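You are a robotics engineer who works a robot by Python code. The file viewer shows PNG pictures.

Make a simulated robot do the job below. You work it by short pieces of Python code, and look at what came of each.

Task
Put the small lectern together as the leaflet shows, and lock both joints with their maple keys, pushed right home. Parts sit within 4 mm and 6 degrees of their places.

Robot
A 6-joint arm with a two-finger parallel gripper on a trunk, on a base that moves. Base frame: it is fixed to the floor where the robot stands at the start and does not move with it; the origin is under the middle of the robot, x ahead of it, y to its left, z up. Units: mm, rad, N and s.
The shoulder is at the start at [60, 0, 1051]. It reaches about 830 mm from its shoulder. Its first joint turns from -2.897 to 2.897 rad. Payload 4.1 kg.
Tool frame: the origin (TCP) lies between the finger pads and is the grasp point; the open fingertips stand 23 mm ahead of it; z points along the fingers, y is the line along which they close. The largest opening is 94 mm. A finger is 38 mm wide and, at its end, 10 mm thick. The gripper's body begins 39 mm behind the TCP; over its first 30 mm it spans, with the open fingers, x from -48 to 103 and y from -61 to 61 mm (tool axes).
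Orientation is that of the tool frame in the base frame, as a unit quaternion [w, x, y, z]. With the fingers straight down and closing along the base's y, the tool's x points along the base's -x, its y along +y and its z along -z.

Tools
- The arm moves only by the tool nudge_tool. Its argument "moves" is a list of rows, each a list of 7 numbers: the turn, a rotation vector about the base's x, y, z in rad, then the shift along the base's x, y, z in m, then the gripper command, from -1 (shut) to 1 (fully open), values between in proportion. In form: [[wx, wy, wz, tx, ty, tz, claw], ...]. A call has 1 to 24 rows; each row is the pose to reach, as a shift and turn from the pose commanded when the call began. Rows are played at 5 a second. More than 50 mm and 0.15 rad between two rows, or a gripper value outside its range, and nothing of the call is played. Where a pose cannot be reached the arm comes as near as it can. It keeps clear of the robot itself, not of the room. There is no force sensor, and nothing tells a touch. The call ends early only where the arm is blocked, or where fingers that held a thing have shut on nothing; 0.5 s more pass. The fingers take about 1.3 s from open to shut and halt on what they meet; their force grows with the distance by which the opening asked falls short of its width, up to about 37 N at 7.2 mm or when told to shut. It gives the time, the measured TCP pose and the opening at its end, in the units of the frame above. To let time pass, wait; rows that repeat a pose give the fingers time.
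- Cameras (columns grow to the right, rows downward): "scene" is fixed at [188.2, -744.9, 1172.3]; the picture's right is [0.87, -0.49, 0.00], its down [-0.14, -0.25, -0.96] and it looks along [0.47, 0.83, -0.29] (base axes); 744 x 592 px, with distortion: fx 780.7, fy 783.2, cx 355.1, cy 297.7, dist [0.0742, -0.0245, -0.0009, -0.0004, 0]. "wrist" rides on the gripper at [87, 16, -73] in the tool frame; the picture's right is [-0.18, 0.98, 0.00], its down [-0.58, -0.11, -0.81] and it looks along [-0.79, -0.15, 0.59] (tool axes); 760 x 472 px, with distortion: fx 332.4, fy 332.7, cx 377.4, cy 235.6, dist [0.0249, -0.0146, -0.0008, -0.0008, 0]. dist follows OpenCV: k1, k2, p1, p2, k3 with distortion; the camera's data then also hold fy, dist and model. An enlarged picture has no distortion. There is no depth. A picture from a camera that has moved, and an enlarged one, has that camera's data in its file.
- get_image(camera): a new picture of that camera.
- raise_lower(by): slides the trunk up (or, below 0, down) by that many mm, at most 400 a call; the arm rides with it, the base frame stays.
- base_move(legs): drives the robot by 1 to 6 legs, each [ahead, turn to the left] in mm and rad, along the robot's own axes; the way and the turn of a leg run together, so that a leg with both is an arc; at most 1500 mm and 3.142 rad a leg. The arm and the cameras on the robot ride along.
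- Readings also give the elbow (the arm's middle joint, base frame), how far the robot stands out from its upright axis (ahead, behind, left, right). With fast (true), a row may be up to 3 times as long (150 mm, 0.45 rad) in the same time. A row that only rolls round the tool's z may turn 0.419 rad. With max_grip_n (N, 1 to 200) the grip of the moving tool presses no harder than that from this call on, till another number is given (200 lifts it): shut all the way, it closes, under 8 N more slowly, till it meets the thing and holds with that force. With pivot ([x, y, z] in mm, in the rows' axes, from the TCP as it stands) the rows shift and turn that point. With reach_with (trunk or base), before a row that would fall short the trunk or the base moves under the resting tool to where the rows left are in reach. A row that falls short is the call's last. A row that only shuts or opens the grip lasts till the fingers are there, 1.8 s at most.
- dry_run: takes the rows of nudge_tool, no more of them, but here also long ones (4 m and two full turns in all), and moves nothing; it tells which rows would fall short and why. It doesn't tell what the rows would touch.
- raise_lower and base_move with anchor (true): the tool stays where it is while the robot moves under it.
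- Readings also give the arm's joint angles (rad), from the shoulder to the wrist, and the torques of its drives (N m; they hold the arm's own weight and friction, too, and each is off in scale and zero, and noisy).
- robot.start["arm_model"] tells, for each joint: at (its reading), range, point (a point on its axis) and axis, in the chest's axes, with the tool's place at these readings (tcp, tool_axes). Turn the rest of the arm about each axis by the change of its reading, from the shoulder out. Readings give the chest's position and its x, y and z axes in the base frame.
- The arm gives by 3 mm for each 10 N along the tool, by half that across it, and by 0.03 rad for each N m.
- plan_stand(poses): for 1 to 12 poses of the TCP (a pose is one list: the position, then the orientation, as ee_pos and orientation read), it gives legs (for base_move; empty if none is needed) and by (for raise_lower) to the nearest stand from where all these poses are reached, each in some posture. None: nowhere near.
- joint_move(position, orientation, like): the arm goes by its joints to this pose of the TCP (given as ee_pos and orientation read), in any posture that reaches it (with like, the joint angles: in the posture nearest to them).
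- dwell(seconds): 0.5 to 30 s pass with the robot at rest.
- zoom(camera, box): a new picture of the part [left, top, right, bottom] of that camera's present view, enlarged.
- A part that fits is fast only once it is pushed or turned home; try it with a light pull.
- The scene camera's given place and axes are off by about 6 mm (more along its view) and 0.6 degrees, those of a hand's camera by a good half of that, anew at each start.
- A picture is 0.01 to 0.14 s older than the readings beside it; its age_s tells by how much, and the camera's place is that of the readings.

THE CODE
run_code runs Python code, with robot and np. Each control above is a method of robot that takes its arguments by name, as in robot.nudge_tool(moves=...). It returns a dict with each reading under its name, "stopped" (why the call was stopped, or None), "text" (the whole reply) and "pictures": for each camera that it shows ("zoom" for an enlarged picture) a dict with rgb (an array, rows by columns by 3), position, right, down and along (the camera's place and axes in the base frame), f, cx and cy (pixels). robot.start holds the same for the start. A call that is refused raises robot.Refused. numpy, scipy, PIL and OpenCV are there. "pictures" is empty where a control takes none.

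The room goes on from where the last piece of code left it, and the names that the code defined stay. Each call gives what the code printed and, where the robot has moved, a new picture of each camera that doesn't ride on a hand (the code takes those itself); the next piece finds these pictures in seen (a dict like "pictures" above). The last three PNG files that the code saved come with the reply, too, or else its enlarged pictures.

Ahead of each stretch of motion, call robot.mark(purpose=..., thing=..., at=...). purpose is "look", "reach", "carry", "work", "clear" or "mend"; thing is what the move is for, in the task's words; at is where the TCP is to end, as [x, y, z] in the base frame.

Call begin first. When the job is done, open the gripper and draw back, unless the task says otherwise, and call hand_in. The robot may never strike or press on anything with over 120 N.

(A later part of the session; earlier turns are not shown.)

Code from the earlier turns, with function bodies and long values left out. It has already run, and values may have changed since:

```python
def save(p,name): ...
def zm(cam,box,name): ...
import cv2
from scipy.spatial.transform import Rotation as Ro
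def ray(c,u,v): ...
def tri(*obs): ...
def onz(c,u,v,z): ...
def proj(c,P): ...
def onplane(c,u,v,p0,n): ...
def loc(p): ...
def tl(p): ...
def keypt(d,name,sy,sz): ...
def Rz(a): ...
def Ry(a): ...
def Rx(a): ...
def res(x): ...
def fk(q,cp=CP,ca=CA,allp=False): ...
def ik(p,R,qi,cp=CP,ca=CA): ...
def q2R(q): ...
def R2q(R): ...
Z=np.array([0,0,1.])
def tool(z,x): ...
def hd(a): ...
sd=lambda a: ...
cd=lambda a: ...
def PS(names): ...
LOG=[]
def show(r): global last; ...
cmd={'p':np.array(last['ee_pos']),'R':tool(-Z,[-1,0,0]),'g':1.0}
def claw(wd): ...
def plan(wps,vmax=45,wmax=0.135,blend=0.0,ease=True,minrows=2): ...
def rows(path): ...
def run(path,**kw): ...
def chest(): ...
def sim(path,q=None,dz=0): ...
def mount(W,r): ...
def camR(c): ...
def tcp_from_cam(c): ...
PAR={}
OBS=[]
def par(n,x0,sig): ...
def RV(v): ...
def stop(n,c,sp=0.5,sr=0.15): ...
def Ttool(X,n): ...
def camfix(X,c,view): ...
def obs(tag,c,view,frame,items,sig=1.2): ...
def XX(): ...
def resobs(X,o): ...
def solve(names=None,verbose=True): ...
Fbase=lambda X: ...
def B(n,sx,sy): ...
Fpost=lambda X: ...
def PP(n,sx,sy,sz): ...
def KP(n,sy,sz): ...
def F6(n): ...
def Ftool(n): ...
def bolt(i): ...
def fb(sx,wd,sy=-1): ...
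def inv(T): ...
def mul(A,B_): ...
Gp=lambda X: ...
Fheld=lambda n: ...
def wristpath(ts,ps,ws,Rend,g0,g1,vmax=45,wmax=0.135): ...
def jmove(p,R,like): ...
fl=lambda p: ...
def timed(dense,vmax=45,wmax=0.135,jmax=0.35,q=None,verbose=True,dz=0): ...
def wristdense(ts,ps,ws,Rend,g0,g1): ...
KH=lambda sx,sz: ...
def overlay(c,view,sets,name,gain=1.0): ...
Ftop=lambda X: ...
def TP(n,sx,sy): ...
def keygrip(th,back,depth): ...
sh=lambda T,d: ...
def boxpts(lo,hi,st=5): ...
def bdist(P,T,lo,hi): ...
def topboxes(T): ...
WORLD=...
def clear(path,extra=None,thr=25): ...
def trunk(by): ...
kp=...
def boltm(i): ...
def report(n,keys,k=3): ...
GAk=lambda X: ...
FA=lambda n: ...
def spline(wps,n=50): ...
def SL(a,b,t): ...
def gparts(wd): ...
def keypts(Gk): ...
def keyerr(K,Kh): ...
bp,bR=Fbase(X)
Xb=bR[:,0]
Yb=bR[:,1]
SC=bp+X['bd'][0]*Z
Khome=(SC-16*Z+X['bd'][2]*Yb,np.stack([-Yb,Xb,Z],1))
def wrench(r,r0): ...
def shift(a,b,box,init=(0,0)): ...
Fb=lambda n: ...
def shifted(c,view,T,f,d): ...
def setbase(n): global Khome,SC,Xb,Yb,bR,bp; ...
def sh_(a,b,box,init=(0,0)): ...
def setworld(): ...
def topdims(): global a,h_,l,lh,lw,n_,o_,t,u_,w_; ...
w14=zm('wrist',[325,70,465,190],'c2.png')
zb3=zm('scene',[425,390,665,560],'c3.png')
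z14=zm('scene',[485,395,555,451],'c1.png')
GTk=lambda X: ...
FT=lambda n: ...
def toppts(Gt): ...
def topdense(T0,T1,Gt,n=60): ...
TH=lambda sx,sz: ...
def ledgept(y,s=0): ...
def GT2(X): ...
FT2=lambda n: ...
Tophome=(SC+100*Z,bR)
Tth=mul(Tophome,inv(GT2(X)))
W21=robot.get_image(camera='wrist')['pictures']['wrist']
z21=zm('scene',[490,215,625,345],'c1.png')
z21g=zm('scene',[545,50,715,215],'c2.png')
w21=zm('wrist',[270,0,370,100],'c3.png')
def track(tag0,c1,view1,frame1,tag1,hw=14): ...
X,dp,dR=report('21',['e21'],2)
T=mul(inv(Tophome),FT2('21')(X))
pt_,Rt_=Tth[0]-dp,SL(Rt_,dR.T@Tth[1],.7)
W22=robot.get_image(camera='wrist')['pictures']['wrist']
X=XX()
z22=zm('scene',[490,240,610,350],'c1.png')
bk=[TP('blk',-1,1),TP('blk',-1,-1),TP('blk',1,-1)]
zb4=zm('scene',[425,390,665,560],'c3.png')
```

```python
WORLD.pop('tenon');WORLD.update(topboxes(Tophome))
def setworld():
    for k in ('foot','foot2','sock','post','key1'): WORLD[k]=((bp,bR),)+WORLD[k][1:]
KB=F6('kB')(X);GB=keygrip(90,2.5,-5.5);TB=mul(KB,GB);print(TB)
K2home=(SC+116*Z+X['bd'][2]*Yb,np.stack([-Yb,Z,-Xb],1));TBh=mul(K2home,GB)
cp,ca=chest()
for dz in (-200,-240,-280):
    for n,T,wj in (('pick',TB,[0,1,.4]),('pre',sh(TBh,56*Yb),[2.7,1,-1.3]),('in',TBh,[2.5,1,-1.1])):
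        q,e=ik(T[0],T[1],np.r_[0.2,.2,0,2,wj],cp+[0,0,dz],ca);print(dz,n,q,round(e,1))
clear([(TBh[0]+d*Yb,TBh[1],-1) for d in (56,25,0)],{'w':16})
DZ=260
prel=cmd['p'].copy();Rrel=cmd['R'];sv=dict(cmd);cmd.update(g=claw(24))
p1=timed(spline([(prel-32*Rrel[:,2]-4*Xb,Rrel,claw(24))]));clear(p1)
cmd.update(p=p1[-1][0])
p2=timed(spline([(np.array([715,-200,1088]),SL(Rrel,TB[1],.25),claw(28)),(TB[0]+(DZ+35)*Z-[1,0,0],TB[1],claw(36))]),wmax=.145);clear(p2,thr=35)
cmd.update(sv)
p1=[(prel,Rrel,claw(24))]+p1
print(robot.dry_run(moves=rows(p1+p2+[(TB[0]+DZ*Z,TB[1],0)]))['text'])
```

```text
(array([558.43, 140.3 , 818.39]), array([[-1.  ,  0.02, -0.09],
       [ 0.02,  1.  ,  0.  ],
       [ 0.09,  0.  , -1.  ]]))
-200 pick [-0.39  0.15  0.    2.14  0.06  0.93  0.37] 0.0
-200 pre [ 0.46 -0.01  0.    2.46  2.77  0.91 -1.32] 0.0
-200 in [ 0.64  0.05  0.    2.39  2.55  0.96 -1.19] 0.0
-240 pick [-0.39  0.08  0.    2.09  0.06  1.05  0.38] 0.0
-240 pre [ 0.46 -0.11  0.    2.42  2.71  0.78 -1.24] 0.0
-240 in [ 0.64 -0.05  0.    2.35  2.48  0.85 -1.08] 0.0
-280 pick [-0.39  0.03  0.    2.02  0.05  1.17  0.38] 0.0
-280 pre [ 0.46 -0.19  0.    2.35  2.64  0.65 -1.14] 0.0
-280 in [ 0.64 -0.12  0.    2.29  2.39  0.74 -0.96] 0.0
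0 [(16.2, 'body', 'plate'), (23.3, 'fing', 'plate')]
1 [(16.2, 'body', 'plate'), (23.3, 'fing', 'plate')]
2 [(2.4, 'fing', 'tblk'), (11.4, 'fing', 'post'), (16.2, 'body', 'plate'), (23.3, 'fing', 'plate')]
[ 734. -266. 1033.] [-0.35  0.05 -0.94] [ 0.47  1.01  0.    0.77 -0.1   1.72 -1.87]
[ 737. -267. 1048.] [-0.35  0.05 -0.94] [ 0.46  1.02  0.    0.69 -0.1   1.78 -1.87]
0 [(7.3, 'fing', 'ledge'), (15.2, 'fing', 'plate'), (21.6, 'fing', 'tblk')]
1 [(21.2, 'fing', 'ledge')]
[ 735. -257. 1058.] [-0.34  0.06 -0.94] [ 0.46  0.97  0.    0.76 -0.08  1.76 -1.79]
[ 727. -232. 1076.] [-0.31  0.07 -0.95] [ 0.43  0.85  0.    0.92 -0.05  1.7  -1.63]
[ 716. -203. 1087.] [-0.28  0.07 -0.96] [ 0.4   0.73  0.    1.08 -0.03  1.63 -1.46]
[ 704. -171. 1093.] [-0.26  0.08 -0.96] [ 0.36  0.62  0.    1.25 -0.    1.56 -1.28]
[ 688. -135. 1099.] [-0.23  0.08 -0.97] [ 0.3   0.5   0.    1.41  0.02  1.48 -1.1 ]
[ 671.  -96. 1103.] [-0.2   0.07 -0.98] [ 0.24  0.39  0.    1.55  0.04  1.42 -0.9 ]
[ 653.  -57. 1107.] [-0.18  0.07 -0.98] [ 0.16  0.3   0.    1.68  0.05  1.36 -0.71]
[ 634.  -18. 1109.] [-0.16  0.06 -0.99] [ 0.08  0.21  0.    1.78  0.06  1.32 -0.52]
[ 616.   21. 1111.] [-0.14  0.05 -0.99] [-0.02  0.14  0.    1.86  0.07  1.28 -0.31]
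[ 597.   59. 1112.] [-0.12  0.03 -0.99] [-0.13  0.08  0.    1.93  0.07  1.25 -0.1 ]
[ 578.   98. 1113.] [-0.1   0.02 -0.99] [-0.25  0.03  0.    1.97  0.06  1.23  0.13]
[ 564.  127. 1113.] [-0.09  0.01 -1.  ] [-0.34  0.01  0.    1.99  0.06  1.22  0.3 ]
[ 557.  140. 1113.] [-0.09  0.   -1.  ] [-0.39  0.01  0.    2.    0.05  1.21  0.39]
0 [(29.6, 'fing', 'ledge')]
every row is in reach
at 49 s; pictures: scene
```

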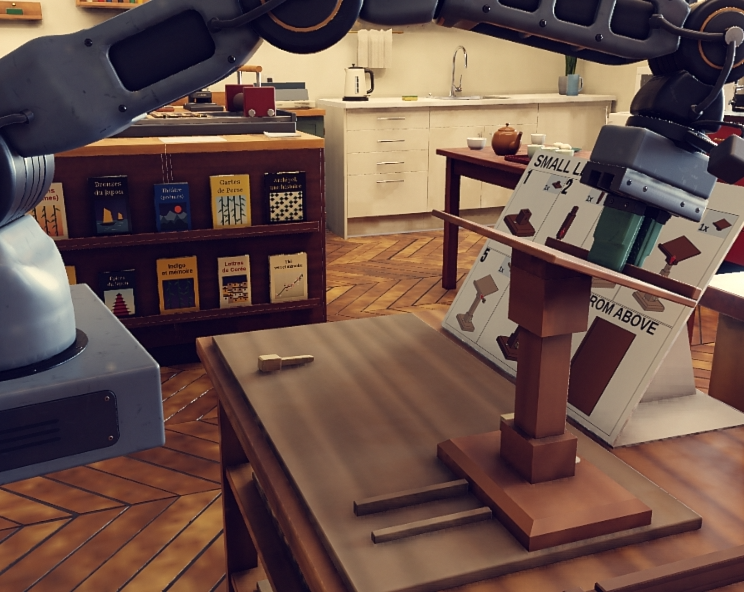

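```python
robot.mark(purpose='clear',thing='lectern top',at=fl(p1[-1][0]))
r=run(p1);assert r['stopped'] is None
robot.mark(purpose='reach',thing='maple key',at=fl(TB[0]))
r=run(p2);assert r['stopped'] is None
r=trunk(-DZ)
```

```text
t: 50.0
ee_pos: [739.8, -266.8, 1046.9]
orientation: [-0.118, -0.637, 0.75, 0.136]
grip_width: 23.3
joint angles: [0.461, 1.035, 0.0, 0.66, -0.11, 1.792, -1.871]
joint torques: [-0.66, -26.26, 0.3, -6.25, -0.29, 0.4, 0.09]
elbow: [497.5, -125.7, 1222.7]
joints allow a turn about the tool's z of: [4.887, -1.047]
trunk travel left (down, up): [-521.0, 69.0]
robot x, y, heading: [178.4, -0.6, -0.002]
stands out: [681.0, 255.0, 272.0, 386.0]
chest position: [181.0, 0.6, 1091.1]
chest axes: [[1.0, 0.0026, -0.0001], [-0.0026, 1.0, 0.0], [0.0001, 0.0, 1.0]]
stopped None | err [ 2.43 -0.1  -0.85] [0.3  0.18 0.09]
t: 53.1
ee_pos: [559.2, 139.4, 1113.3]
orientation: [-0.042, 0.008, 0.999, 0.001]
grip_width: 35.6
joint angles: [-0.393, 0.017, 0.0, 1.997, 0.038, 1.203, 0.398]
joint torques: [-0.58, -12.04, 0.26, -6.0, 0.02, 0.04, 0.07]
elbow: [278.7, 16.2, 1402.0]
joints allow a turn about the tool's z of: [2.618, -3.316]
trunk travel left (down, up): [-521.0, 69.0]
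robot x, y, heading: [178.4, -0.6, -0.002]
stands out: [445.0, 255.0, 272.0, 268.0]
chest position: [180.9, 0.8, 1091.1]
chest axes: [[1.0, 0.0025, -0.0001], [-0.0025, 1.0, -0.0001], [0.0001, 0.0001, 1.0]]
stopped None | err [ 1.77 -0.9  -0.09] [ 0.04 -0.17  0.1 ]
t: 56.7
ee_pos: [558.3, 140.1, 853.3]
orientation: [-0.042, 0.007, 0.999, 0.002]
grip_width: 35.6
joint angles: [-0.393, 0.016, 0.0, 2.0, 0.04, 1.203, 0.394]
joint torques: [-0.86, -11.06, 0.44, -6.36, -0.09, -0.03, 0.1]
elbow: [274.8, 16.4, 1142.0]
trunk travel left (down, up): [-261.0, 329.0]
robot x, y, heading: [178.4, -0.6, -0.002]
stands out: [445.0, 255.0, 272.0, 268.0]
chest position: [179.3, -0.6, 830.5]
chest axes: [[1.0, 0.0026, 0.0], [-0.0026, 1.0, -0.0001], [0.0, 0.0001, 1.0]]
stopped None | err [ 0.87 -0.2  -0.09] [ 0.16 -0.17  0.21]
at 57 s; pictures: scene
```

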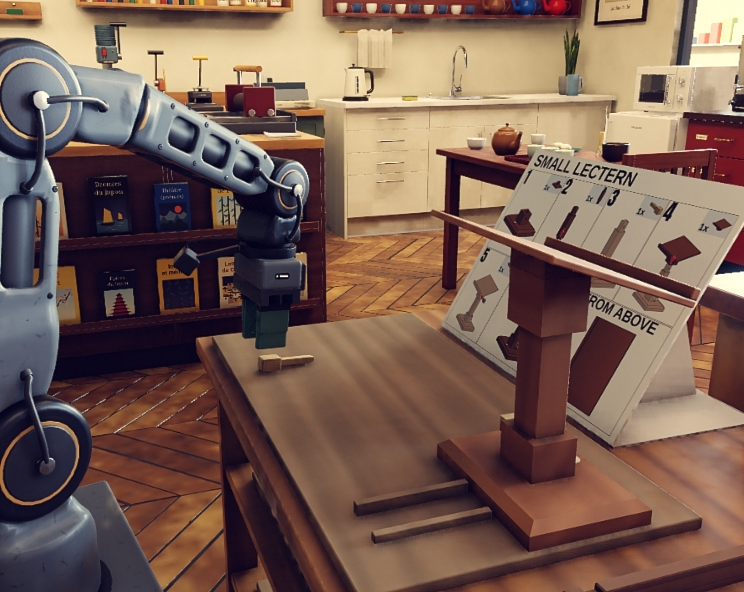

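```python
W23=robot.get_image(camera='wrist')['pictures']['wrist'];stop('23',W23,.7,.15);X=XX();save(W23,'c0.png')
z23=zm('scene',[490,240,610,350],'c1.png');overlay(z23,'S',[(Tophome,bk,'cyan')],'c1.png',1.6)
z23g=zm('scene',[195,245,355,385],'c2.png');overlay(z23g,'S',[(Ttool(X,'23'),[bolt(i) for i in range(4)]+[fb(1,last['grip_width']),fb(-1,last['grip_width'])],'red')],'c2.png',1.6)
```

```text
[[145.6, 423.0], [323.5, 523.6], [567.9, 490.5]]
[[207.6, 155.3], [228.2, 169.6], [281.2, 206.1], [304.1, 221.9], [346.3, 264.7], [409.7, 260.5]]
at 57 s; pictures: c0.png, c1.png, c2.png
```

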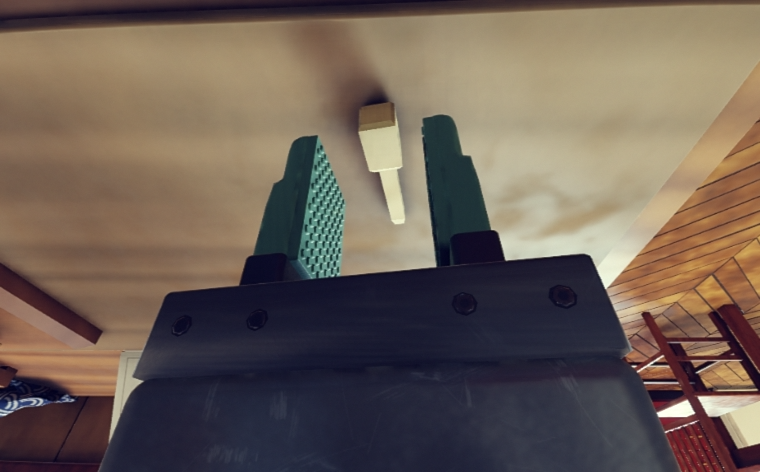

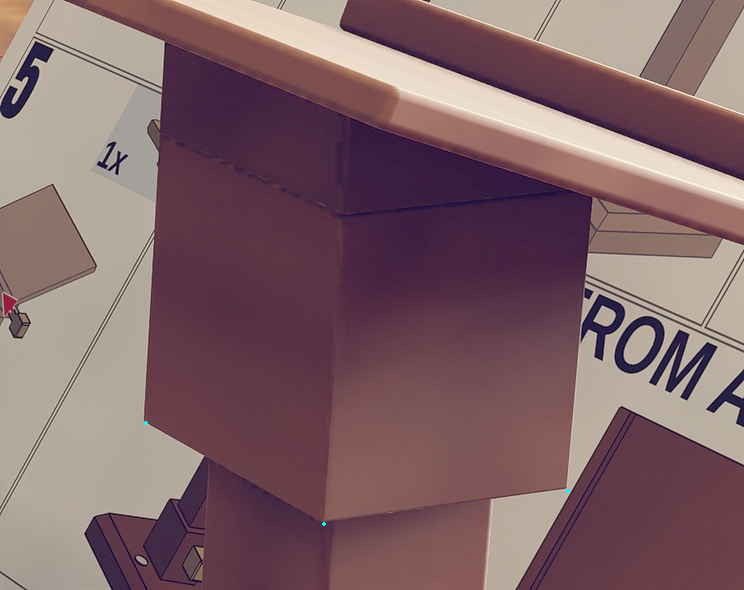

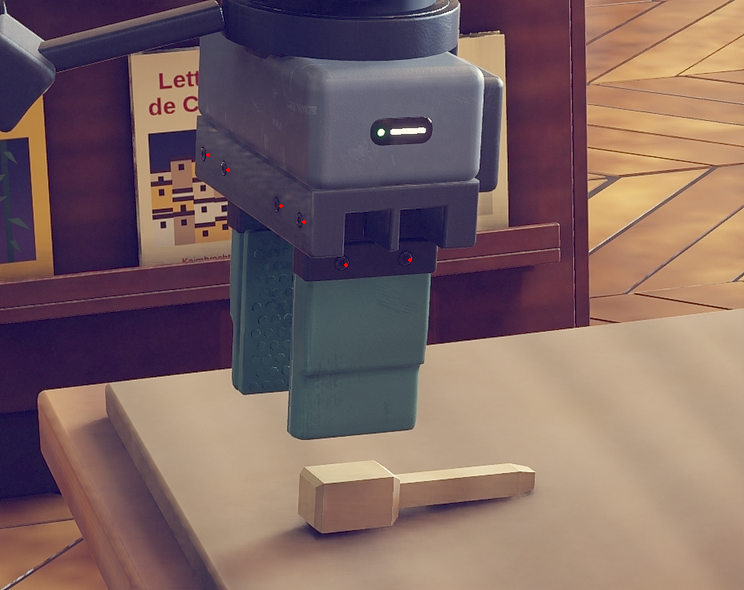

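```python
w23=zm('wrist',[330,90,440,235],'c1.png')
overlay(w23,'23',[(F6('kB')(X),kp+[KP('t',-1,1),KP('t',1,1)],'red')],'c1.png',0.7)
```

```text
[[303.6, 107.6], [403.5, 91.0], [400.4, 32.0], [305.6, 48.5], [295.6, 129.8], [417.9, 109.9], [331.1, 259.1], [439.8, 243.4], [402.5, 422.3], [447.3, 416.9], [414.3, 435.7], [443.5, 432.2]]
at 57 s; pictures: c1.png
```

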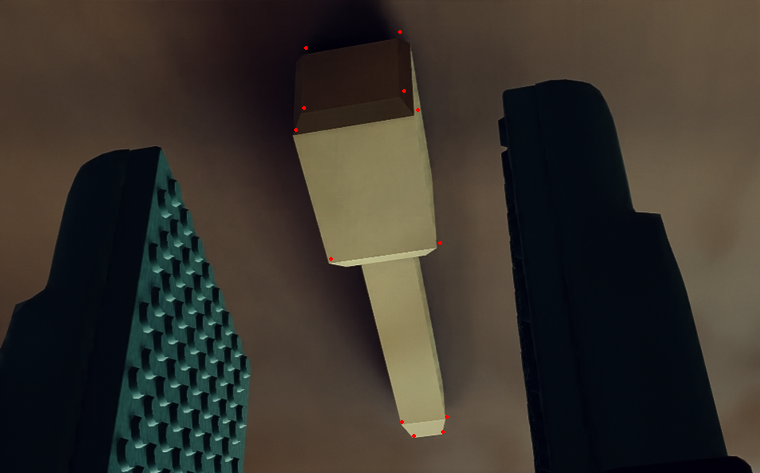

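```python
obs('w23',w23,'23',F6('kB'),[(KP('hrr',-1,1),301,113),(KP('hrr',1,1),399,97),(KP('hrr',1,-1),397,38),(KP('hr',-1,1),293,135),(KP('hr',1,1),414,115),(KP('hf',-1,1),328,263),(KP('hf',1,1),437,247),(KP('s1',-1,1),401,424),(KP('s1',1,1),445,419),(KP('t',-1,1),413,437.5),(KP('t',1,1),442,434)],1.5)
obs('z23g',z23g,'S',Ftool('23'),[(bolt(0),204,154),(bolt(1),224.5,168),(bolt(2),277.5,204.5),(bolt(3),300.5,220.5),(fb(1,35.6),342.5,263),(fb(-1,35.6),406,259)],1.2)
solve(['e23','kB'],verbose=False);X,dp,dR=report('23',['e23','kB','mat'],2)
KB=F6('kB')(X);TB=mul(KB,GB);print([ (TB[0]+TB[1]@np.array([s,0,23]))[2]-X['mat'][0] for s in (-19,19)])
pt_,Rt_=TB[0]-dp,dR.T@TB[1]
robot.mark(purpose='reach',thing='maple key',at=fl(TB[0]))
r=run([(pt_+25*Z,Rt_,claw(32)),(pt_+11*Z,Rt_,claw(28)),(pt_+3*Z,Rt_,claw(28)),(pt_,Rt_,claw(28)),(pt_,Rt_,-1)])
```

```text
{'e23': array([-0.88,  0.6 ,  0.4 , -0.01,  0.01, -0.05]), 'kB': array([578.33, 139.96, 799.09,  -0.97,   5.  ,   0.06]), 'mat': array([791.54])}
{'w23': 0.4, 'z23g': 0.2}
true - cmd [ 1.05  0.2  -0.46] [ 0.32 -0.07 -0.03]
[np.float64(2.2964969070126244), np.float64(5.6076269859885315)]
t: 58.6
ee_pos: [560.0, 139.9, 819.4]
orientation: [-0.045, 0.008, 0.999, -0.002]
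grip_width: 14.5
joint angles: [-0.394, 0.065, 0.0, 2.054, 0.037, 1.107, 0.396]
joint torques: [-0.88, -11.91, 0.04, -6.35, -0.06, 0.06, 0.11]
elbow: [291.6, 17.6, 1141.6]
joints allow a turn about the tool's z of: [2.618, -3.316]
trunk travel left (down, up): [-261.0, 329.0]
robot x, y, heading: [178.4, -0.6, -0.002]
stands out: [447.0, 255.0, 272.0, 268.0]
chest position: [179.3, -0.6, 830.6]
chest axes: [[1.0, 0.0026, 0.0], [-0.0026, 1.0, -0.0001], [0.0, 0.0001, 1.0]]
stopped None | err [ 2.6  -0.17  0.54] [-0.01  0.09  0.04]
at 59 s; pictures: scene
```

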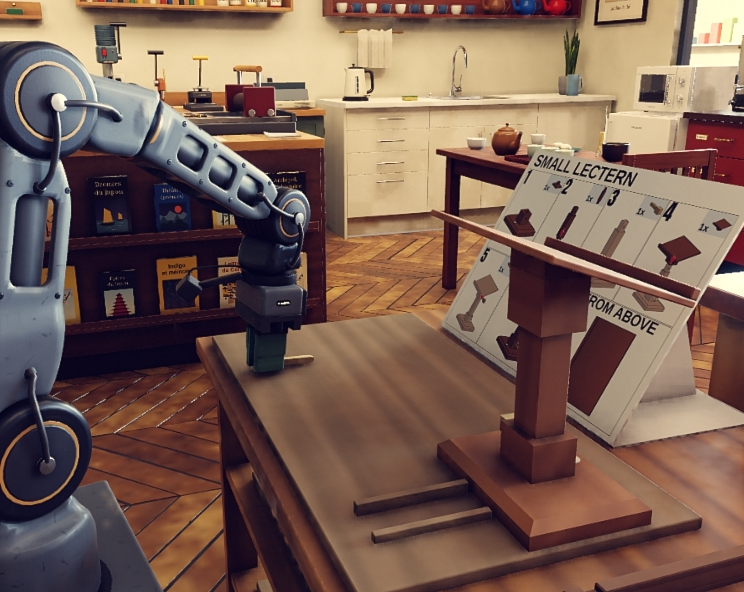

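```python
W24=robot.get_image(camera='wrist')['pictures']['wrist'];stop('24',W24,.7,.15)
GB0=inv(GB);par('bg',np.zeros(6),[2,.15,2,.3,2,.3]);gw=last['grip_width']
GBk=lambda X:mul(GB0,(X['bg'][:3],RV(X['bg'][3:])))
FB=lambda n:(lambda X:mul(Ttool(X,n),GBk(X)));X=XX()
z24g=zm('scene',[195,245,355,385],'c2.png');track('z23g',z24g,'S',Ftool('24'),'z24g',8)
OBS[-1]=OBS[-1][:4]+(OBS[-1][4][:4],1.2)
solve(['e24'],verbose=False);X=XX()
z24=zm('scene',[245,335,325,395],'c1.png')
overlay(z24,'S',[(FB('24')(X),[KP('s0',-1,1),KP('s1',1,1),KP('s1',-1,1),KP('t',-1,1),KP('t',-1,-1)],'red')],'c1.png',1.2)
w24=zm('wrist',[330,130,440,285],'c3.png')
overlay(w24,'24',[(FB('24')(X),[KP('hrr',-1,1),KP('hrr',-1,-1),KP('hr',-1,1),KP('hf',-1,1),KP('s1',-1,1),KP('t',-1,1)],'red')],'c3.png',1.2)
```

```text
z24g 4.8 -1.0 0.77
z24g -15.8 -16.2 0.63
z24g 5.0 -1.6 0.72
z24g 5.4 -1.0 0.79
z24g 4.6 0.0 0.34
z24g 18.4 -18.4 0.29
[[329.5, 247.8], [574.2, 204.0], [598.5, 221.7], [632.1, 224.0], [629.7, 260.0]]
[[296.2, 144.2], [299.8, 69.8], [287.3, 167.3], [327.7, 284.7], [404.1, 420.8], [416.4, 430.5]]
at 59 s; pictures: c2.png, c1.png, c3.png
```

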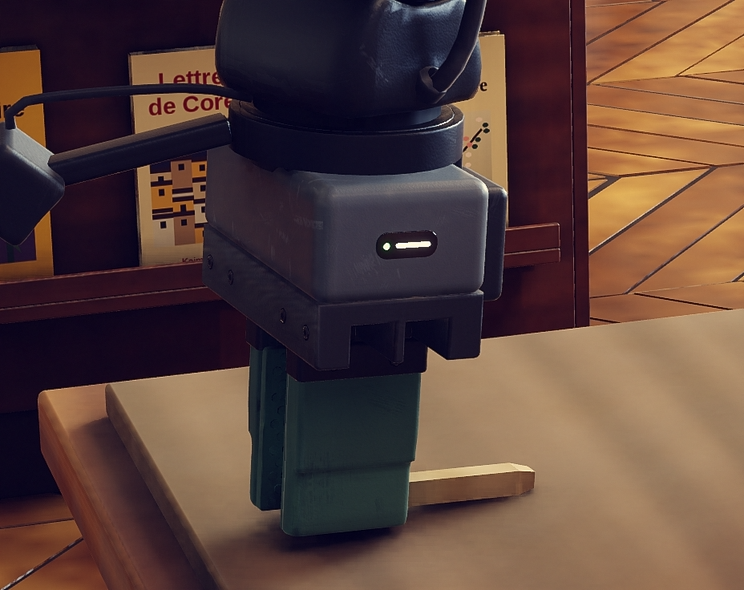

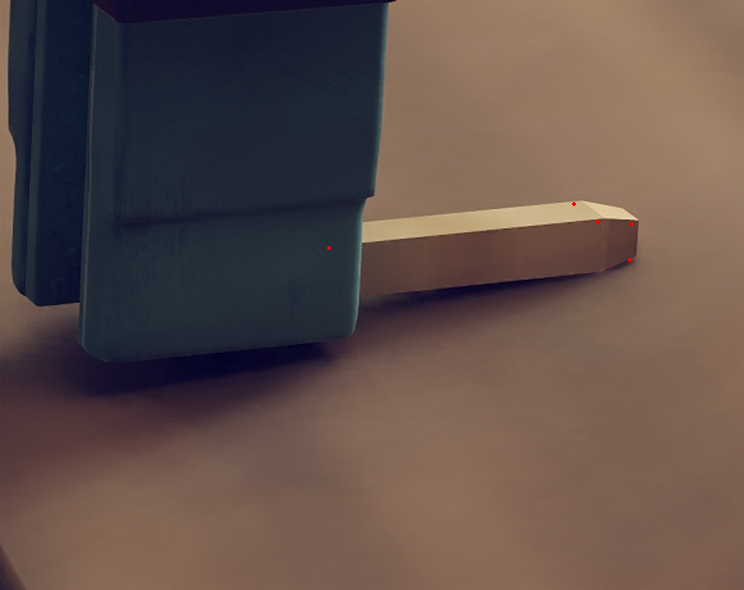

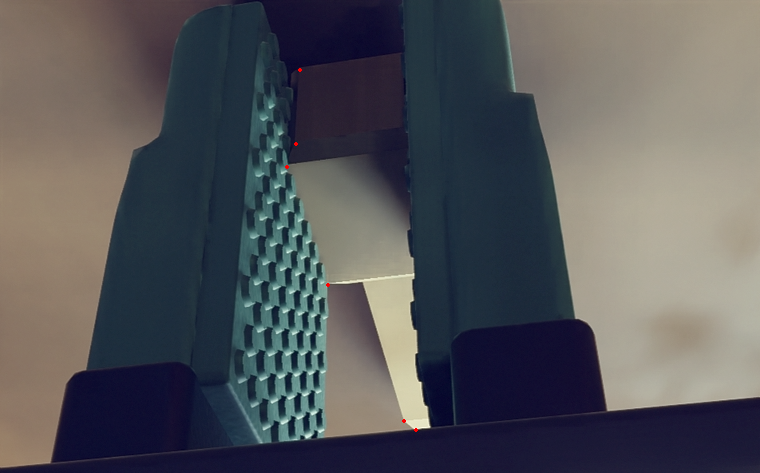

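```python
obs('z24g',z24g,'S',Ftool('24'),[(bolt(0),210,262),(bolt(1),231,277),(bolt(2),283.5,316),(bolt(3),306.5,332)],1.2)
obs('z24',z24,'S',FB('24'),[(KP('s1',1,1),582,201),(KP('s1',-1,1),604,218),(KP('t',-1,1),639,220),(KP('t',-1,-1),637,257)],2)
obs('w24',w24,'24',FB('24'),[(KP('hrr',-1,-1),300,66),(KP('hr',-1,1),288,164),(KP('s1',-1,1),404,420),(KP('t',-1,1),416,429.5)],1.5)
solve(['e24','bg'],verbose=False);X,dp,dR=report('24',['e24','bg'],3)
Gk=GBk(X);print('finger edge in key frame',mul(inv(Gk),(np.array([-19,0,23.]),np.eye(3)))[0])
K2home=(SC+116.25*Z+X['bd'][2]*Yb,np.stack([-Yb,Z,-Xb],1));TBh=mul(K2home,inv(Gk))
ppre=TBh[0]+62*Yb-[1,0,0]
path=timed(wristdense([.1,.3,.55,.85,1],[cmd['p']+[3,-2,45],np.array([590,115,915]),np.array([625,45,950]),ppre+[-8,45,0],ppre],[[.08,1.13,.36],[.6,.85,.05],[1.5,.6,-.5],[2.45,.72,-1.15],[2.74,.84,-1.28]],TBh[1],-1,-1))
clear(path,{'w':15,'key':keypts(Gk)},30);print(len(path),robot.dry_run(moves=rows(path+[(TBh[0],TBh[1],-1)]))['text'])
```

```text
{'e24': array([ 1.28, -0.28,  0.32, -0.01, -0.01,  0.04]), 'bg': array([-0.3 ,  0.05, -0.15, -0.03, -0.24, -0.08])}
{'z24g': 0.3, 'z24': 0.7, 'w24': 0.3}
true - cmd [ 1.55  0.84 -0.44] [0.09 0.1  0.  ]
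finger edge in key frame [-2.23 -0.05 -5.34]
end [ 0.44 -0.16  0.    2.39  2.7   0.7  -1.21] 2.7549845369467183e-13
[558. 140. 841.] [-0.04  0.02 -1.  ] [-0.38  0.    0.    2.04  0.06  1.13  0.38]
[563. 136. 875.] [ 0.05  0.12 -0.99] [-0.34 -0.09  0.    2.03  0.12  1.11  0.33]
[570. 132. 888.] [ 0.12  0.22 -0.97] [-0.28 -0.13  0.    2.05  0.22  1.05  0.27]
[576. 127. 898.] [ 0.19  0.31 -0.93] [-0.22 -0.17  0.    2.09  0.34  0.98  0.21]
[583. 122. 906.] [ 0.27  0.39 -0.88] [-0.16 -0.21  0.    2.12  0.46  0.92  0.13]
[590. 115. 915.] [ 0.36  0.45 -0.82] [-0.11 -0.24  0.    2.16  0.59  0.85  0.05]
[596. 107. 923.] [ 0.44  0.5  -0.75] [-0.05 -0.27  0.    2.2   0.74  0.79 -0.03]
[603.  96. 930.] [ 0.53  0.52 -0.67] [-0.   -0.3   0.    2.24  0.89  0.74 -0.13]
[609.  84. 936.] [ 0.62  0.52 -0.59] [ 0.04 -0.32  0.    2.28  1.06  0.68 -0.23]
[616.  70. 942.] [ 0.7   0.5  -0.51] [ 0.08 -0.34  0.    2.32  1.23  0.63 -0.33]
[622.  53. 948.] [ 0.78  0.46 -0.43] [ 0.13 -0.35  0.    2.36  1.42  0.6  -0.45]
[629.  31. 953.] [ 0.84  0.42 -0.35] [ 0.19 -0.34  0.    2.38  1.63  0.61 -0.59]
[635.   3. 958.] [ 0.9   0.35 -0.27] [ 0.25 -0.33  0.    2.41  1.83  0.63 -0.74]
[641. -27. 962.] [ 0.95  0.27 -0.18] [ 0.32 -0.31  0.    2.42  2.03  0.66 -0.89]
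[647. -58. 965.] [ 0.98  0.17 -0.11] [ 0.37 -0.27  0.    2.43  2.21  0.69 -1.02]
[652. -88. 967.] [ 1.    0.06 -0.05] [ 0.4  -0.24  0.    2.43  2.39  0.72 -1.13]
[ 657. -114.  967.] [ 1.   -0.04 -0.01] [ 0.42 -0.2   0.    2.42  2.55  0.72 -1.18]
[ 660. -134.  967.] [ 0.99 -0.12 -0.  ] [ 0.44 -0.17  0.    2.4   2.66  0.71 -1.21]
[ 662. -143.  967.] [ 0.99 -0.16  0.  ] [ 0.44 -0.16  0.    2.39  2.7   0.7  -1.21]
0 [(22.7, 'key', 'mat'), (25.2, 'fing', 'mat')]
15 [(29.3, 'key', 'plate')]
16 [(18.8, 'body', 'plate')]
17 [(16.2, 'body', 'plate'), (22.6, 'key', 'tblk'), (24.3, 'fing', 'plate')]
18 [(13.7, 'key', 'tblk'), (16.4, 'body', 'plate'), (24.0, 'fing', 'plate'), (25.6, 'key', 'post')]
19 every row is in reach
at 59 s; pictures: scene
```

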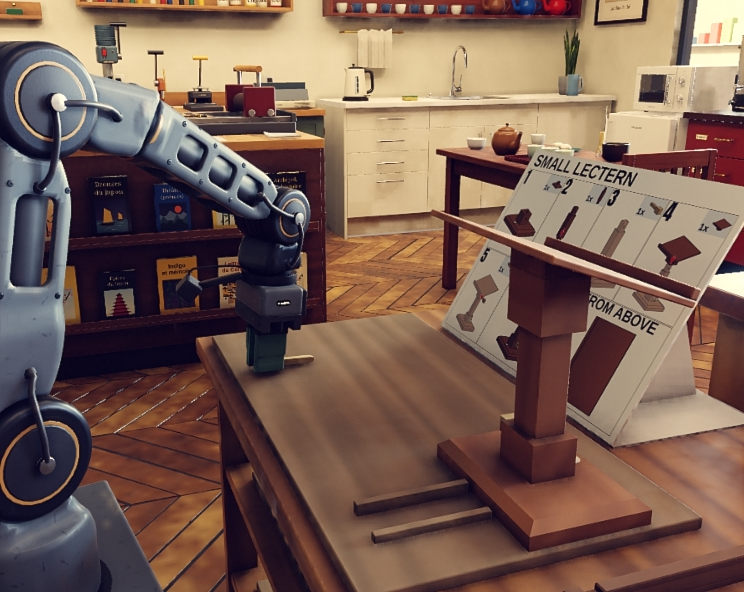

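```python
robot.mark(purpose='carry',thing='maple key',at=fl(ppre))
r=run(path)
```

```text
t: 62.8
ee_pos: [664.9, -143.5, 967.3]
orientation: [0.539, 0.539, 0.457, 0.459]
grip_width: 14.5
joint angles: [0.436, -0.157, 0.0, 2.393, 2.719, 0.714, -1.243]
joint torques: [-1.23, -9.59, 0.31, -6.96, 0.19, 1.01, 0.13]
elbow: [227.3, 3.8, 1142.2]
joints allow a turn about the tool's z of: [4.189, -1.745]
trunk travel left (down, up): [-261.0, 329.0]
robot x, y, heading: [178.3, -0.6, -0.002]
stands out: [509.0, 255.0, 272.0, 268.0]
chest position: [179.3, -0.7, 830.6]
chest axes: [[1.0, 0.0025, 0.0001], [-0.0025, 1.0, 0.0], [-0.0001, 0.0, 1.0]]
stopped None | err [ 3.18 -0.84 -0.09] [ 0.19 -0.11 -0.15]
at 63 s; pictures: scene
```

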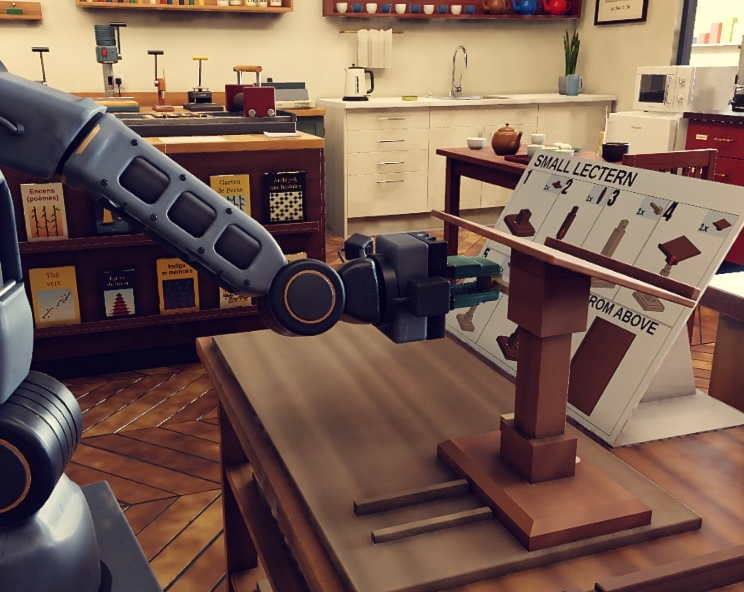

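```python
W25=robot.get_image(camera='wrist')['pictures']['wrist'];stop('25',W25,.7,.15);X=XX();save(W25,'c0.png')
z25=zm('scene',[440,240,540,320],'c1.png')
overlay(z25,'S',[(FB('25')(X),[KP('s0',1,1),KP('s0',-1,1),KP('s0',1,-1),KP('hff',1,1),KP('hff',-1,1),KP('hff',1,-1)],'red')],'c1.png',1.5)
z25g=zm('scene',[340,205,520,350],'c2.png')
overlay(z25g,'S',[(Ttool(X,'25'),[boltm(i) for i in range(4)]+[fb(1,14.5,1),fb(-1,14.5,1)],'red')],'c2.png',1.6)
```

```text
[[405.8, 278.8], [402.9, 338.1], [460.0, 272.8], [393.4, 266.1], [389.3, 353.6], [473.7, 257.4]]
[[414.4, 179.5], [412.5, 254.9], [407.8, 434.0], [406.0, 505.8], [403.7, 209.1], [441.1, 228.0]]
at 63 s; pictures: c0.png, c1.png, c2.png
```

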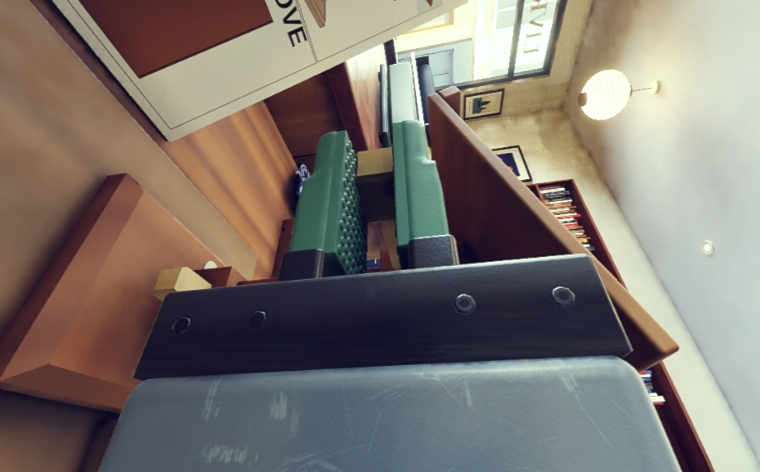

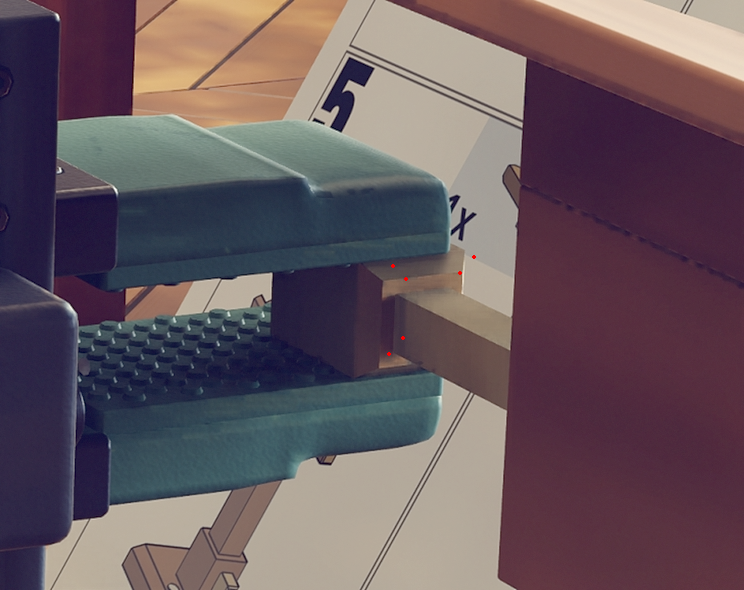

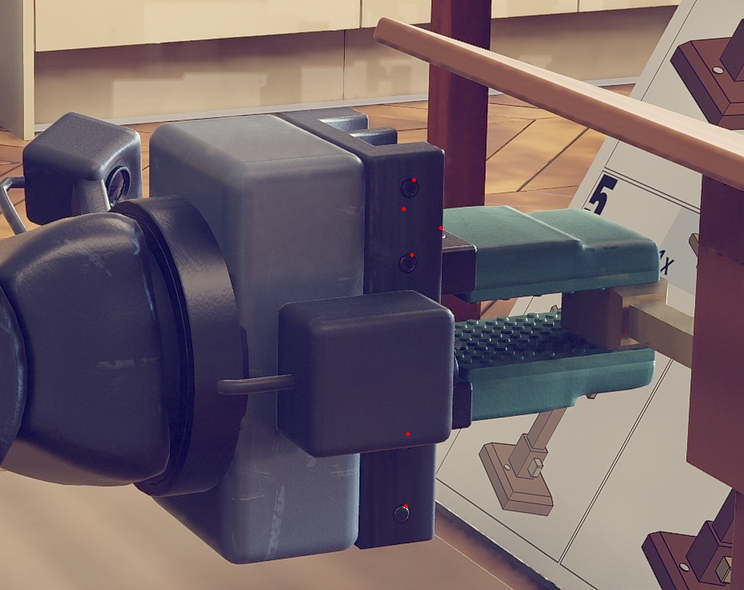

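```python
PAR['e25']['s'][:3]=1.0
obs('z25g',z25g,'S',Ftool('25'),[(boltm(0),409.5,187.5),(boltm(1),407.5,263),(boltm(3),401,514)],1)
obs('z25',z25,'S',FB('25'),[(KP('hff',1,1),383,280),(KP('hff',-1,1),379,368),(KP('hff',1,-1),463,272),(KP('s0',1,1),395,294)],1.5)
solve(['e25'],verbose=False);X,dp,dR=report('25',['e25'],2)
w25a=zm('wrist',[0,160,260,400],'c1.png');w25b=zm('wrist',[410,75,480,130],'c2.png');w25c=zm('wrist',[630,320,700,380],'c3.png')
overlay(w25a,'25',[(Fb('base3')(X),[B('bb',1,1),B('bt',1,1),B('bi',1,1),B('bi',-1,1),B('t',1,1)],'cyan'),(Khome,[KP('hr',1,1),KP('hf',1,1),KP('hrr',1,-1),KP('hrr',-1,-1)],'red')],'c1.png',1.1)
Tophome=(SC+100.25*Z,bR)
overlay(w25b,'25',[(Tophome,[TP('pb',1,1),TP('lo',1,1),TP('li',1,1)],'cyan')],'c2.png',1.1)
overlay(w25c,'25',[(Tophome,[TP('pb',-1,1),TP('pt',-1,1)],'cyan')],'c3.png',1.1)
```

```text
{'e25': array([-1.08,  0.61, -1.97,  0.01,  0.04,  0.07])}
{'z25g': 0.4, 'z25': 0.5}
true - cmd [ 2.03 -0.27 -1.61] [ 0.15 -0.3  -0.01]
[[240.7, 32.9], [278.4, 26.8], [311.3, 64.2], [126.4, 399.8], [482.5, 208.7]]
[[398.5, 209.6], [443.4, 245.3], [348.3, 215.4], [331.3, 255.2]]
[[230.1, 177.5], [456.6, 89.0], [514.0, 143.2]]
[[365.3, 254.3], [501.5, 191.2]]
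at 63 s; pictures: c1.png, c2.png, c3.png
```

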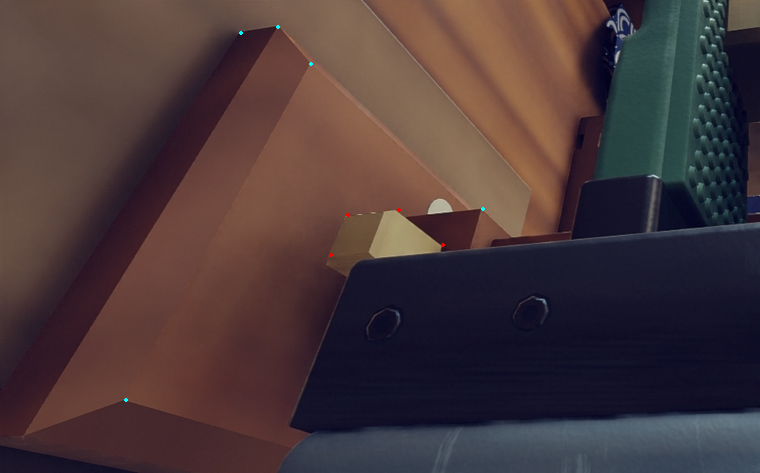

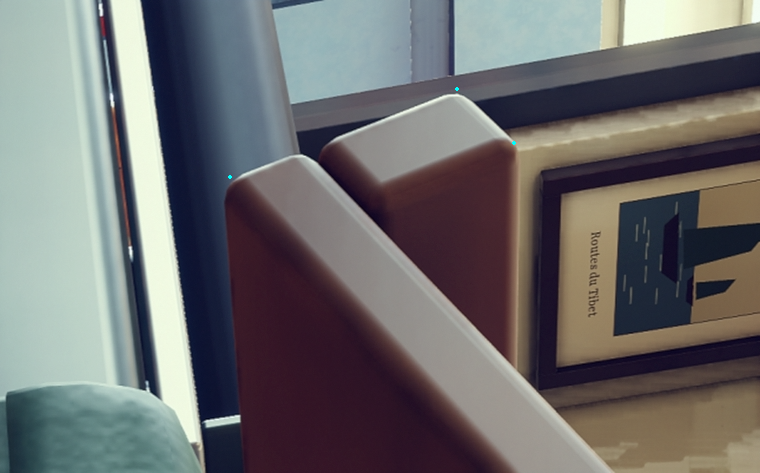

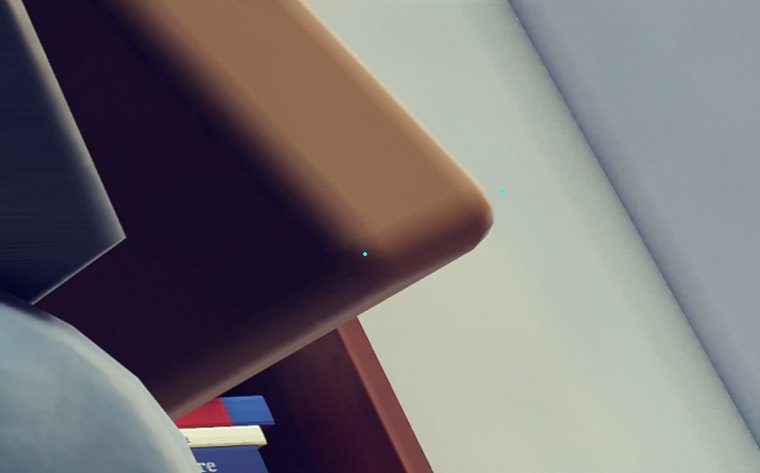

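```python
w25d=zm('wrist',[330,130,440,285],'c1.png')
overlay(w25d,'25',[(FB('25')(X),[KP('hrr',-1,1),KP('hrr',-1,-1),KP('hr',-1,1),KP('hf',-1,1),KP('s1',-1,1),KP('t',-1,1)],'red'),(Tophome,[TP('blk',1,1)],'cyan')],'c1.png',1.5)
w25e=zm('wrist',[145,245,245,305],'c2.png')
overlay(w25e,'25',[(Fb('base3')(X),[B('t',1,1)],'cyan'),(Khome,[KP('hr',1,1),KP('hf',1,1),KP('hrr',1,-1),KP('hrr',-1,-1),KP('hrr',1,1)],'red')],'c2.png',1.1)
```

```text
[[296.4, 140.5], [300.0, 66.6], [287.5, 163.6], [327.6, 282.1], [403.8, 420.0], [416.1, 429.9]]
[[365.4, 365.6]]
[[663.9, 168.1]]
[[335.8, 171.8], [510.9, 311.2], [139.4, 194.6], [73.0, 350.0], [294.1, 177.4]]
at 63 s; pictures: c1.png, c2.png
```

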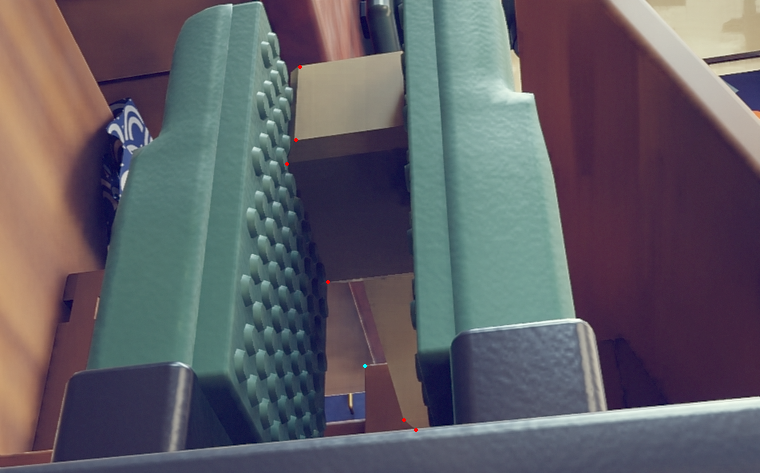

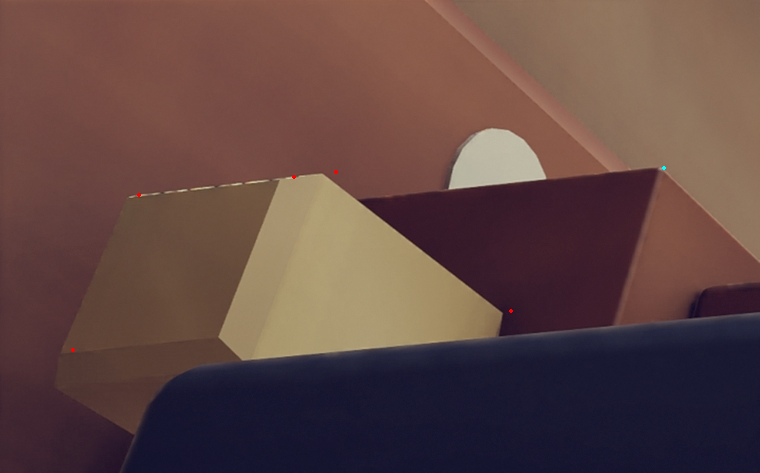

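```python
par('tf',[0,0,0.2,0,0,0],[.5,.5,.3,.3,.3,1]);FTf=lambda X:mul(Fb('base3')(X),(np.array([0,0,X['bd'][0]+100])+X['tf'][:3],RV(X['tf'][3:])))
obs('z23',z23,'S',FTf,[(bk[0],144,421),(bk[1],323,521),(bk[2],567,488)],1.2)
obs('w25a',w25a,'25',Fb('base3'),[(B('bb',1,1),240,32),(B('bt',1,1),278,27),(B('bi',1,1),311,64),(B('bi',-1,1),126,401)],1.2)
obs('w25e',w25e,'25',Fb('base3'),[(B('t',1,1),661,168)],2)
obs('w25b',w25b,'25',FTf,[(TP('pb',1,1),229,183),(TP('lo',1,1),456,94),(TP('li',1,1),514,145)],3)
obs('w25c',w25c,'25',FTf,[(TP('pt',-1,1),492,208),(TP('pb',-1,1),368,265)],6)
obs('w25d',w25d,'25',FTf,[(TP('blk',1,1),365,365)],1.2)
obs('z25t',z25g,'S',FTf,[(TP('pt',-1,1),381,17),(TP('pb',-1,1),374,38)],1.2)
par('k1',np.zeros(6),[3,.5,.7,3,1.5,1.5])
FK1=lambda X:mul(mul(Fb('base3')(X),(np.array([0,X['bd'][2],X['bd'][0]-16]),Rz(-90))),(X['k1'][:3],RV(X['k1'][3:])))
obs('w25k',w25e,'25',FK1,[(KP('hr',1,1),323,174),(KP('hf',1,1),502,314),(KP('hrr',1,-1),128,198),(KP('hrr',-1,-1),62,353),(KP('hrr',1,1),280,180),(KP('hrr',-1,1),219,337)],2)
obs('w14k',w14,'14',FK1,[(KP('hrr',-1,1),274,222),(KP('hrr',1,1),374,205),(KP('hrr',-1,-1),268,137),(KP('hrr',1,-1),367,120),(KP('hf',-1,1),300,332),(KP('hf',1,1),408,316)],1.5)
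obs('z14k',z14,'S',FK1,[(KP('hr',-1,1),166,212),(KP('hr',-1,-1),159,370)],1.5)
solve(verbose=False);X,dp,dR=report('25',['mat','base3','bd','tf','k1','bg','e25'],12);print(PAR['k1']['sd'])
setbase('base3');K2home=mul(FTf(X),(np.array([0,X['bd'][2],16]),np.stack([[0,-1,0],Z,[-1,0,0]],1)))
keyerr(FB('25')(X),K2home)
```

```text
{'mat': array([791.71]), 'base3': array([ 662.26, -254.16,   -9.37]), 'bd': array([59.69, 22.71, 26.87, 11.53, 12.54, 21.87, 59.99, 84.97, 13.64,  9.04]), 'tf': array([-0.09,  0.13,  0.35, -0.09, -0.03,  0.03]), 'k1': array([-0.22, -0.24, -0.21,  0.07, -0.74,  0.08]), 'bg': array([-0.37,  0.02,  0.13, -0.01, -0.2 , -0.1 ]), 'e25': array([-0.76,  0.55, -1.8 , -0.08,  0.02,  0.03])}
{'z25g': 0.2, 'z25': 0.4, 'z23': 0.3, 'w25a': 0.4, 'w25e': 0.6, 'w25b': 1.2, 'w25c': 4.0, 'w25d': 0.7, 'z25t': 0.3, 'w25k': 0.7, 'w14k': 0.4, 'z14k': 0.2}
true - cmd [ 2.35 -0.33 -1.44] [ 0.06 -0.31 -0.05]
[0.16 0.15 0.17 0.36 0.33 0.31]
head [-61.87  -1.54  -1.27] tip [-14.08  -1.72  -1.23] rot [ 0.29 -0.05 -0.22]
at 63 s; pictures: none, as the robot has not moved
```

```python
TBh=mul(K2home,inv(GBk(X)));pin,Rin=TBh[0]-dp,dR.T@TBh[1]
robot.mark(purpose='work',thing='maple key',at=fl(TBh[0]))
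r=run([(pin+d*Yb,Rin,-1) for d in (55,49.8)])
```

```text
t: 63.5
ee_pos: [660.1, -154.5, 968.7]
orientation: [0.54, 0.537, 0.46, 0.456]
grip_width: 14.5
joint angles: [0.476, -0.159, 0.0, 2.384, 2.655, 0.716, -1.197]
joint torques: [-1.19, -8.42, -0.18, -7.13, 0.2, 1.09, 0.12]
elbow: [226.1, 4.8, 1143.8]
joints allow a turn about the tool's z of: [4.189, -1.745]
trunk travel left (down, up): [-261.0, 329.0]
robot x, y, heading: [178.4, -0.6, -0.002]
stands out: [505.0, 255.0, 272.0, 268.0]
chest position: [179.3, -0.7, 830.6]
chest axes: [[1.0, 0.0026, 0.0], [-0.0026, 1.0, 0.0001], [0.0, -0.0001, 1.0]]
stopped None | err [ 1.58 -0.12 -0.34] [-0.14 -0.22 -0.15]
at 64 s; pictures: scene
```

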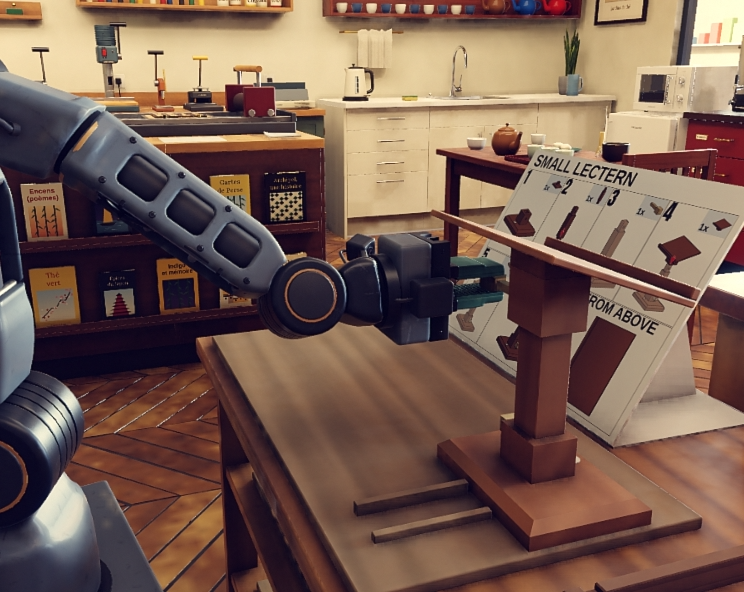

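```python
def locate(n,base='base3',prev='25'):
    Wn=robot.get_image(camera='wrist')['pictures']['wrist'];stop(n,Wn,1,.15)
    zg_=zm('scene',[340,205,520,350],'c2.png');wa=zm('wrist',[0,160,260,400],'c0.png');zk_=zm('scene',[440,240,540,320],'c1.png')
    track('z25g',zg_,'S',Ftool(n),'z%sg'%n,12);track('w25a',wa,n,Fb(base),'w%sa'%n,12)
    solve(['e'+n],verbose=False);return zg_,wa,zk_
z26g,w26a,z26=locate('26');X,dp,dR=report('26',['e26'],2);keyerr(FB('26')(X),K2home)
kk=[KP('s0',1,1),KP('hff',1,1),KP('hff',-1,1),KP('hff',1,-1)]
overlay(z26,'S',[(FB('26')(X),kk,'red')],'c1.png',1.5)
w26d=zm('wrist',[330,130,440,285],'c3.png')
kw=[KP('hrr',-1,1),KP('hrr',-1,-1),KP('hr',-1,1),KP('hf',-1,1),KP('s1',-1,1),KP('t',-1,1)]
overlay(w26d,'26',[(FB('26')(X),kw,'red'),(FTf(X),[TP('blk',1,1),TH(1,-1),TH(-1,-1)],'cyan')],'c3.png',1.5)
```

```text
z26g -4.4 2.2 0.86
z26g -4.4 2.4 0.8
z26g -4.4 2.0 0.93
w26a 4.8 -0.6 0.99
w26a 8.2 -1.8 0.99
{'e26': array([-0.55,  0.81, -0.61,  0.01, -0.01, -0.03])}
{'z26g': 0.1, 'w26a': 0.3}
true - cmd [ 1.58  0.81 -0.98] [-0.15 -0.37 -0.15]
head [-50.77   0.64   0.96] tip [-2.97  0.81  1.05] rot [ 0.09 -0.11  0.2 ]
[[423.9, 299.5], [411.4, 286.5], [407.3, 375.3], [492.6, 277.8]]
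[[296.1, 140.7], [299.8, 66.8], [287.2, 163.8], [327.3, 282.3], [403.6, 420.1], [415.9, 429.9]]
[[342.3, 326.6], [402.5, 399.9], [403.9, 442.6]]
at 64 s; pictures: c0.png, c1.png, c3.png
```

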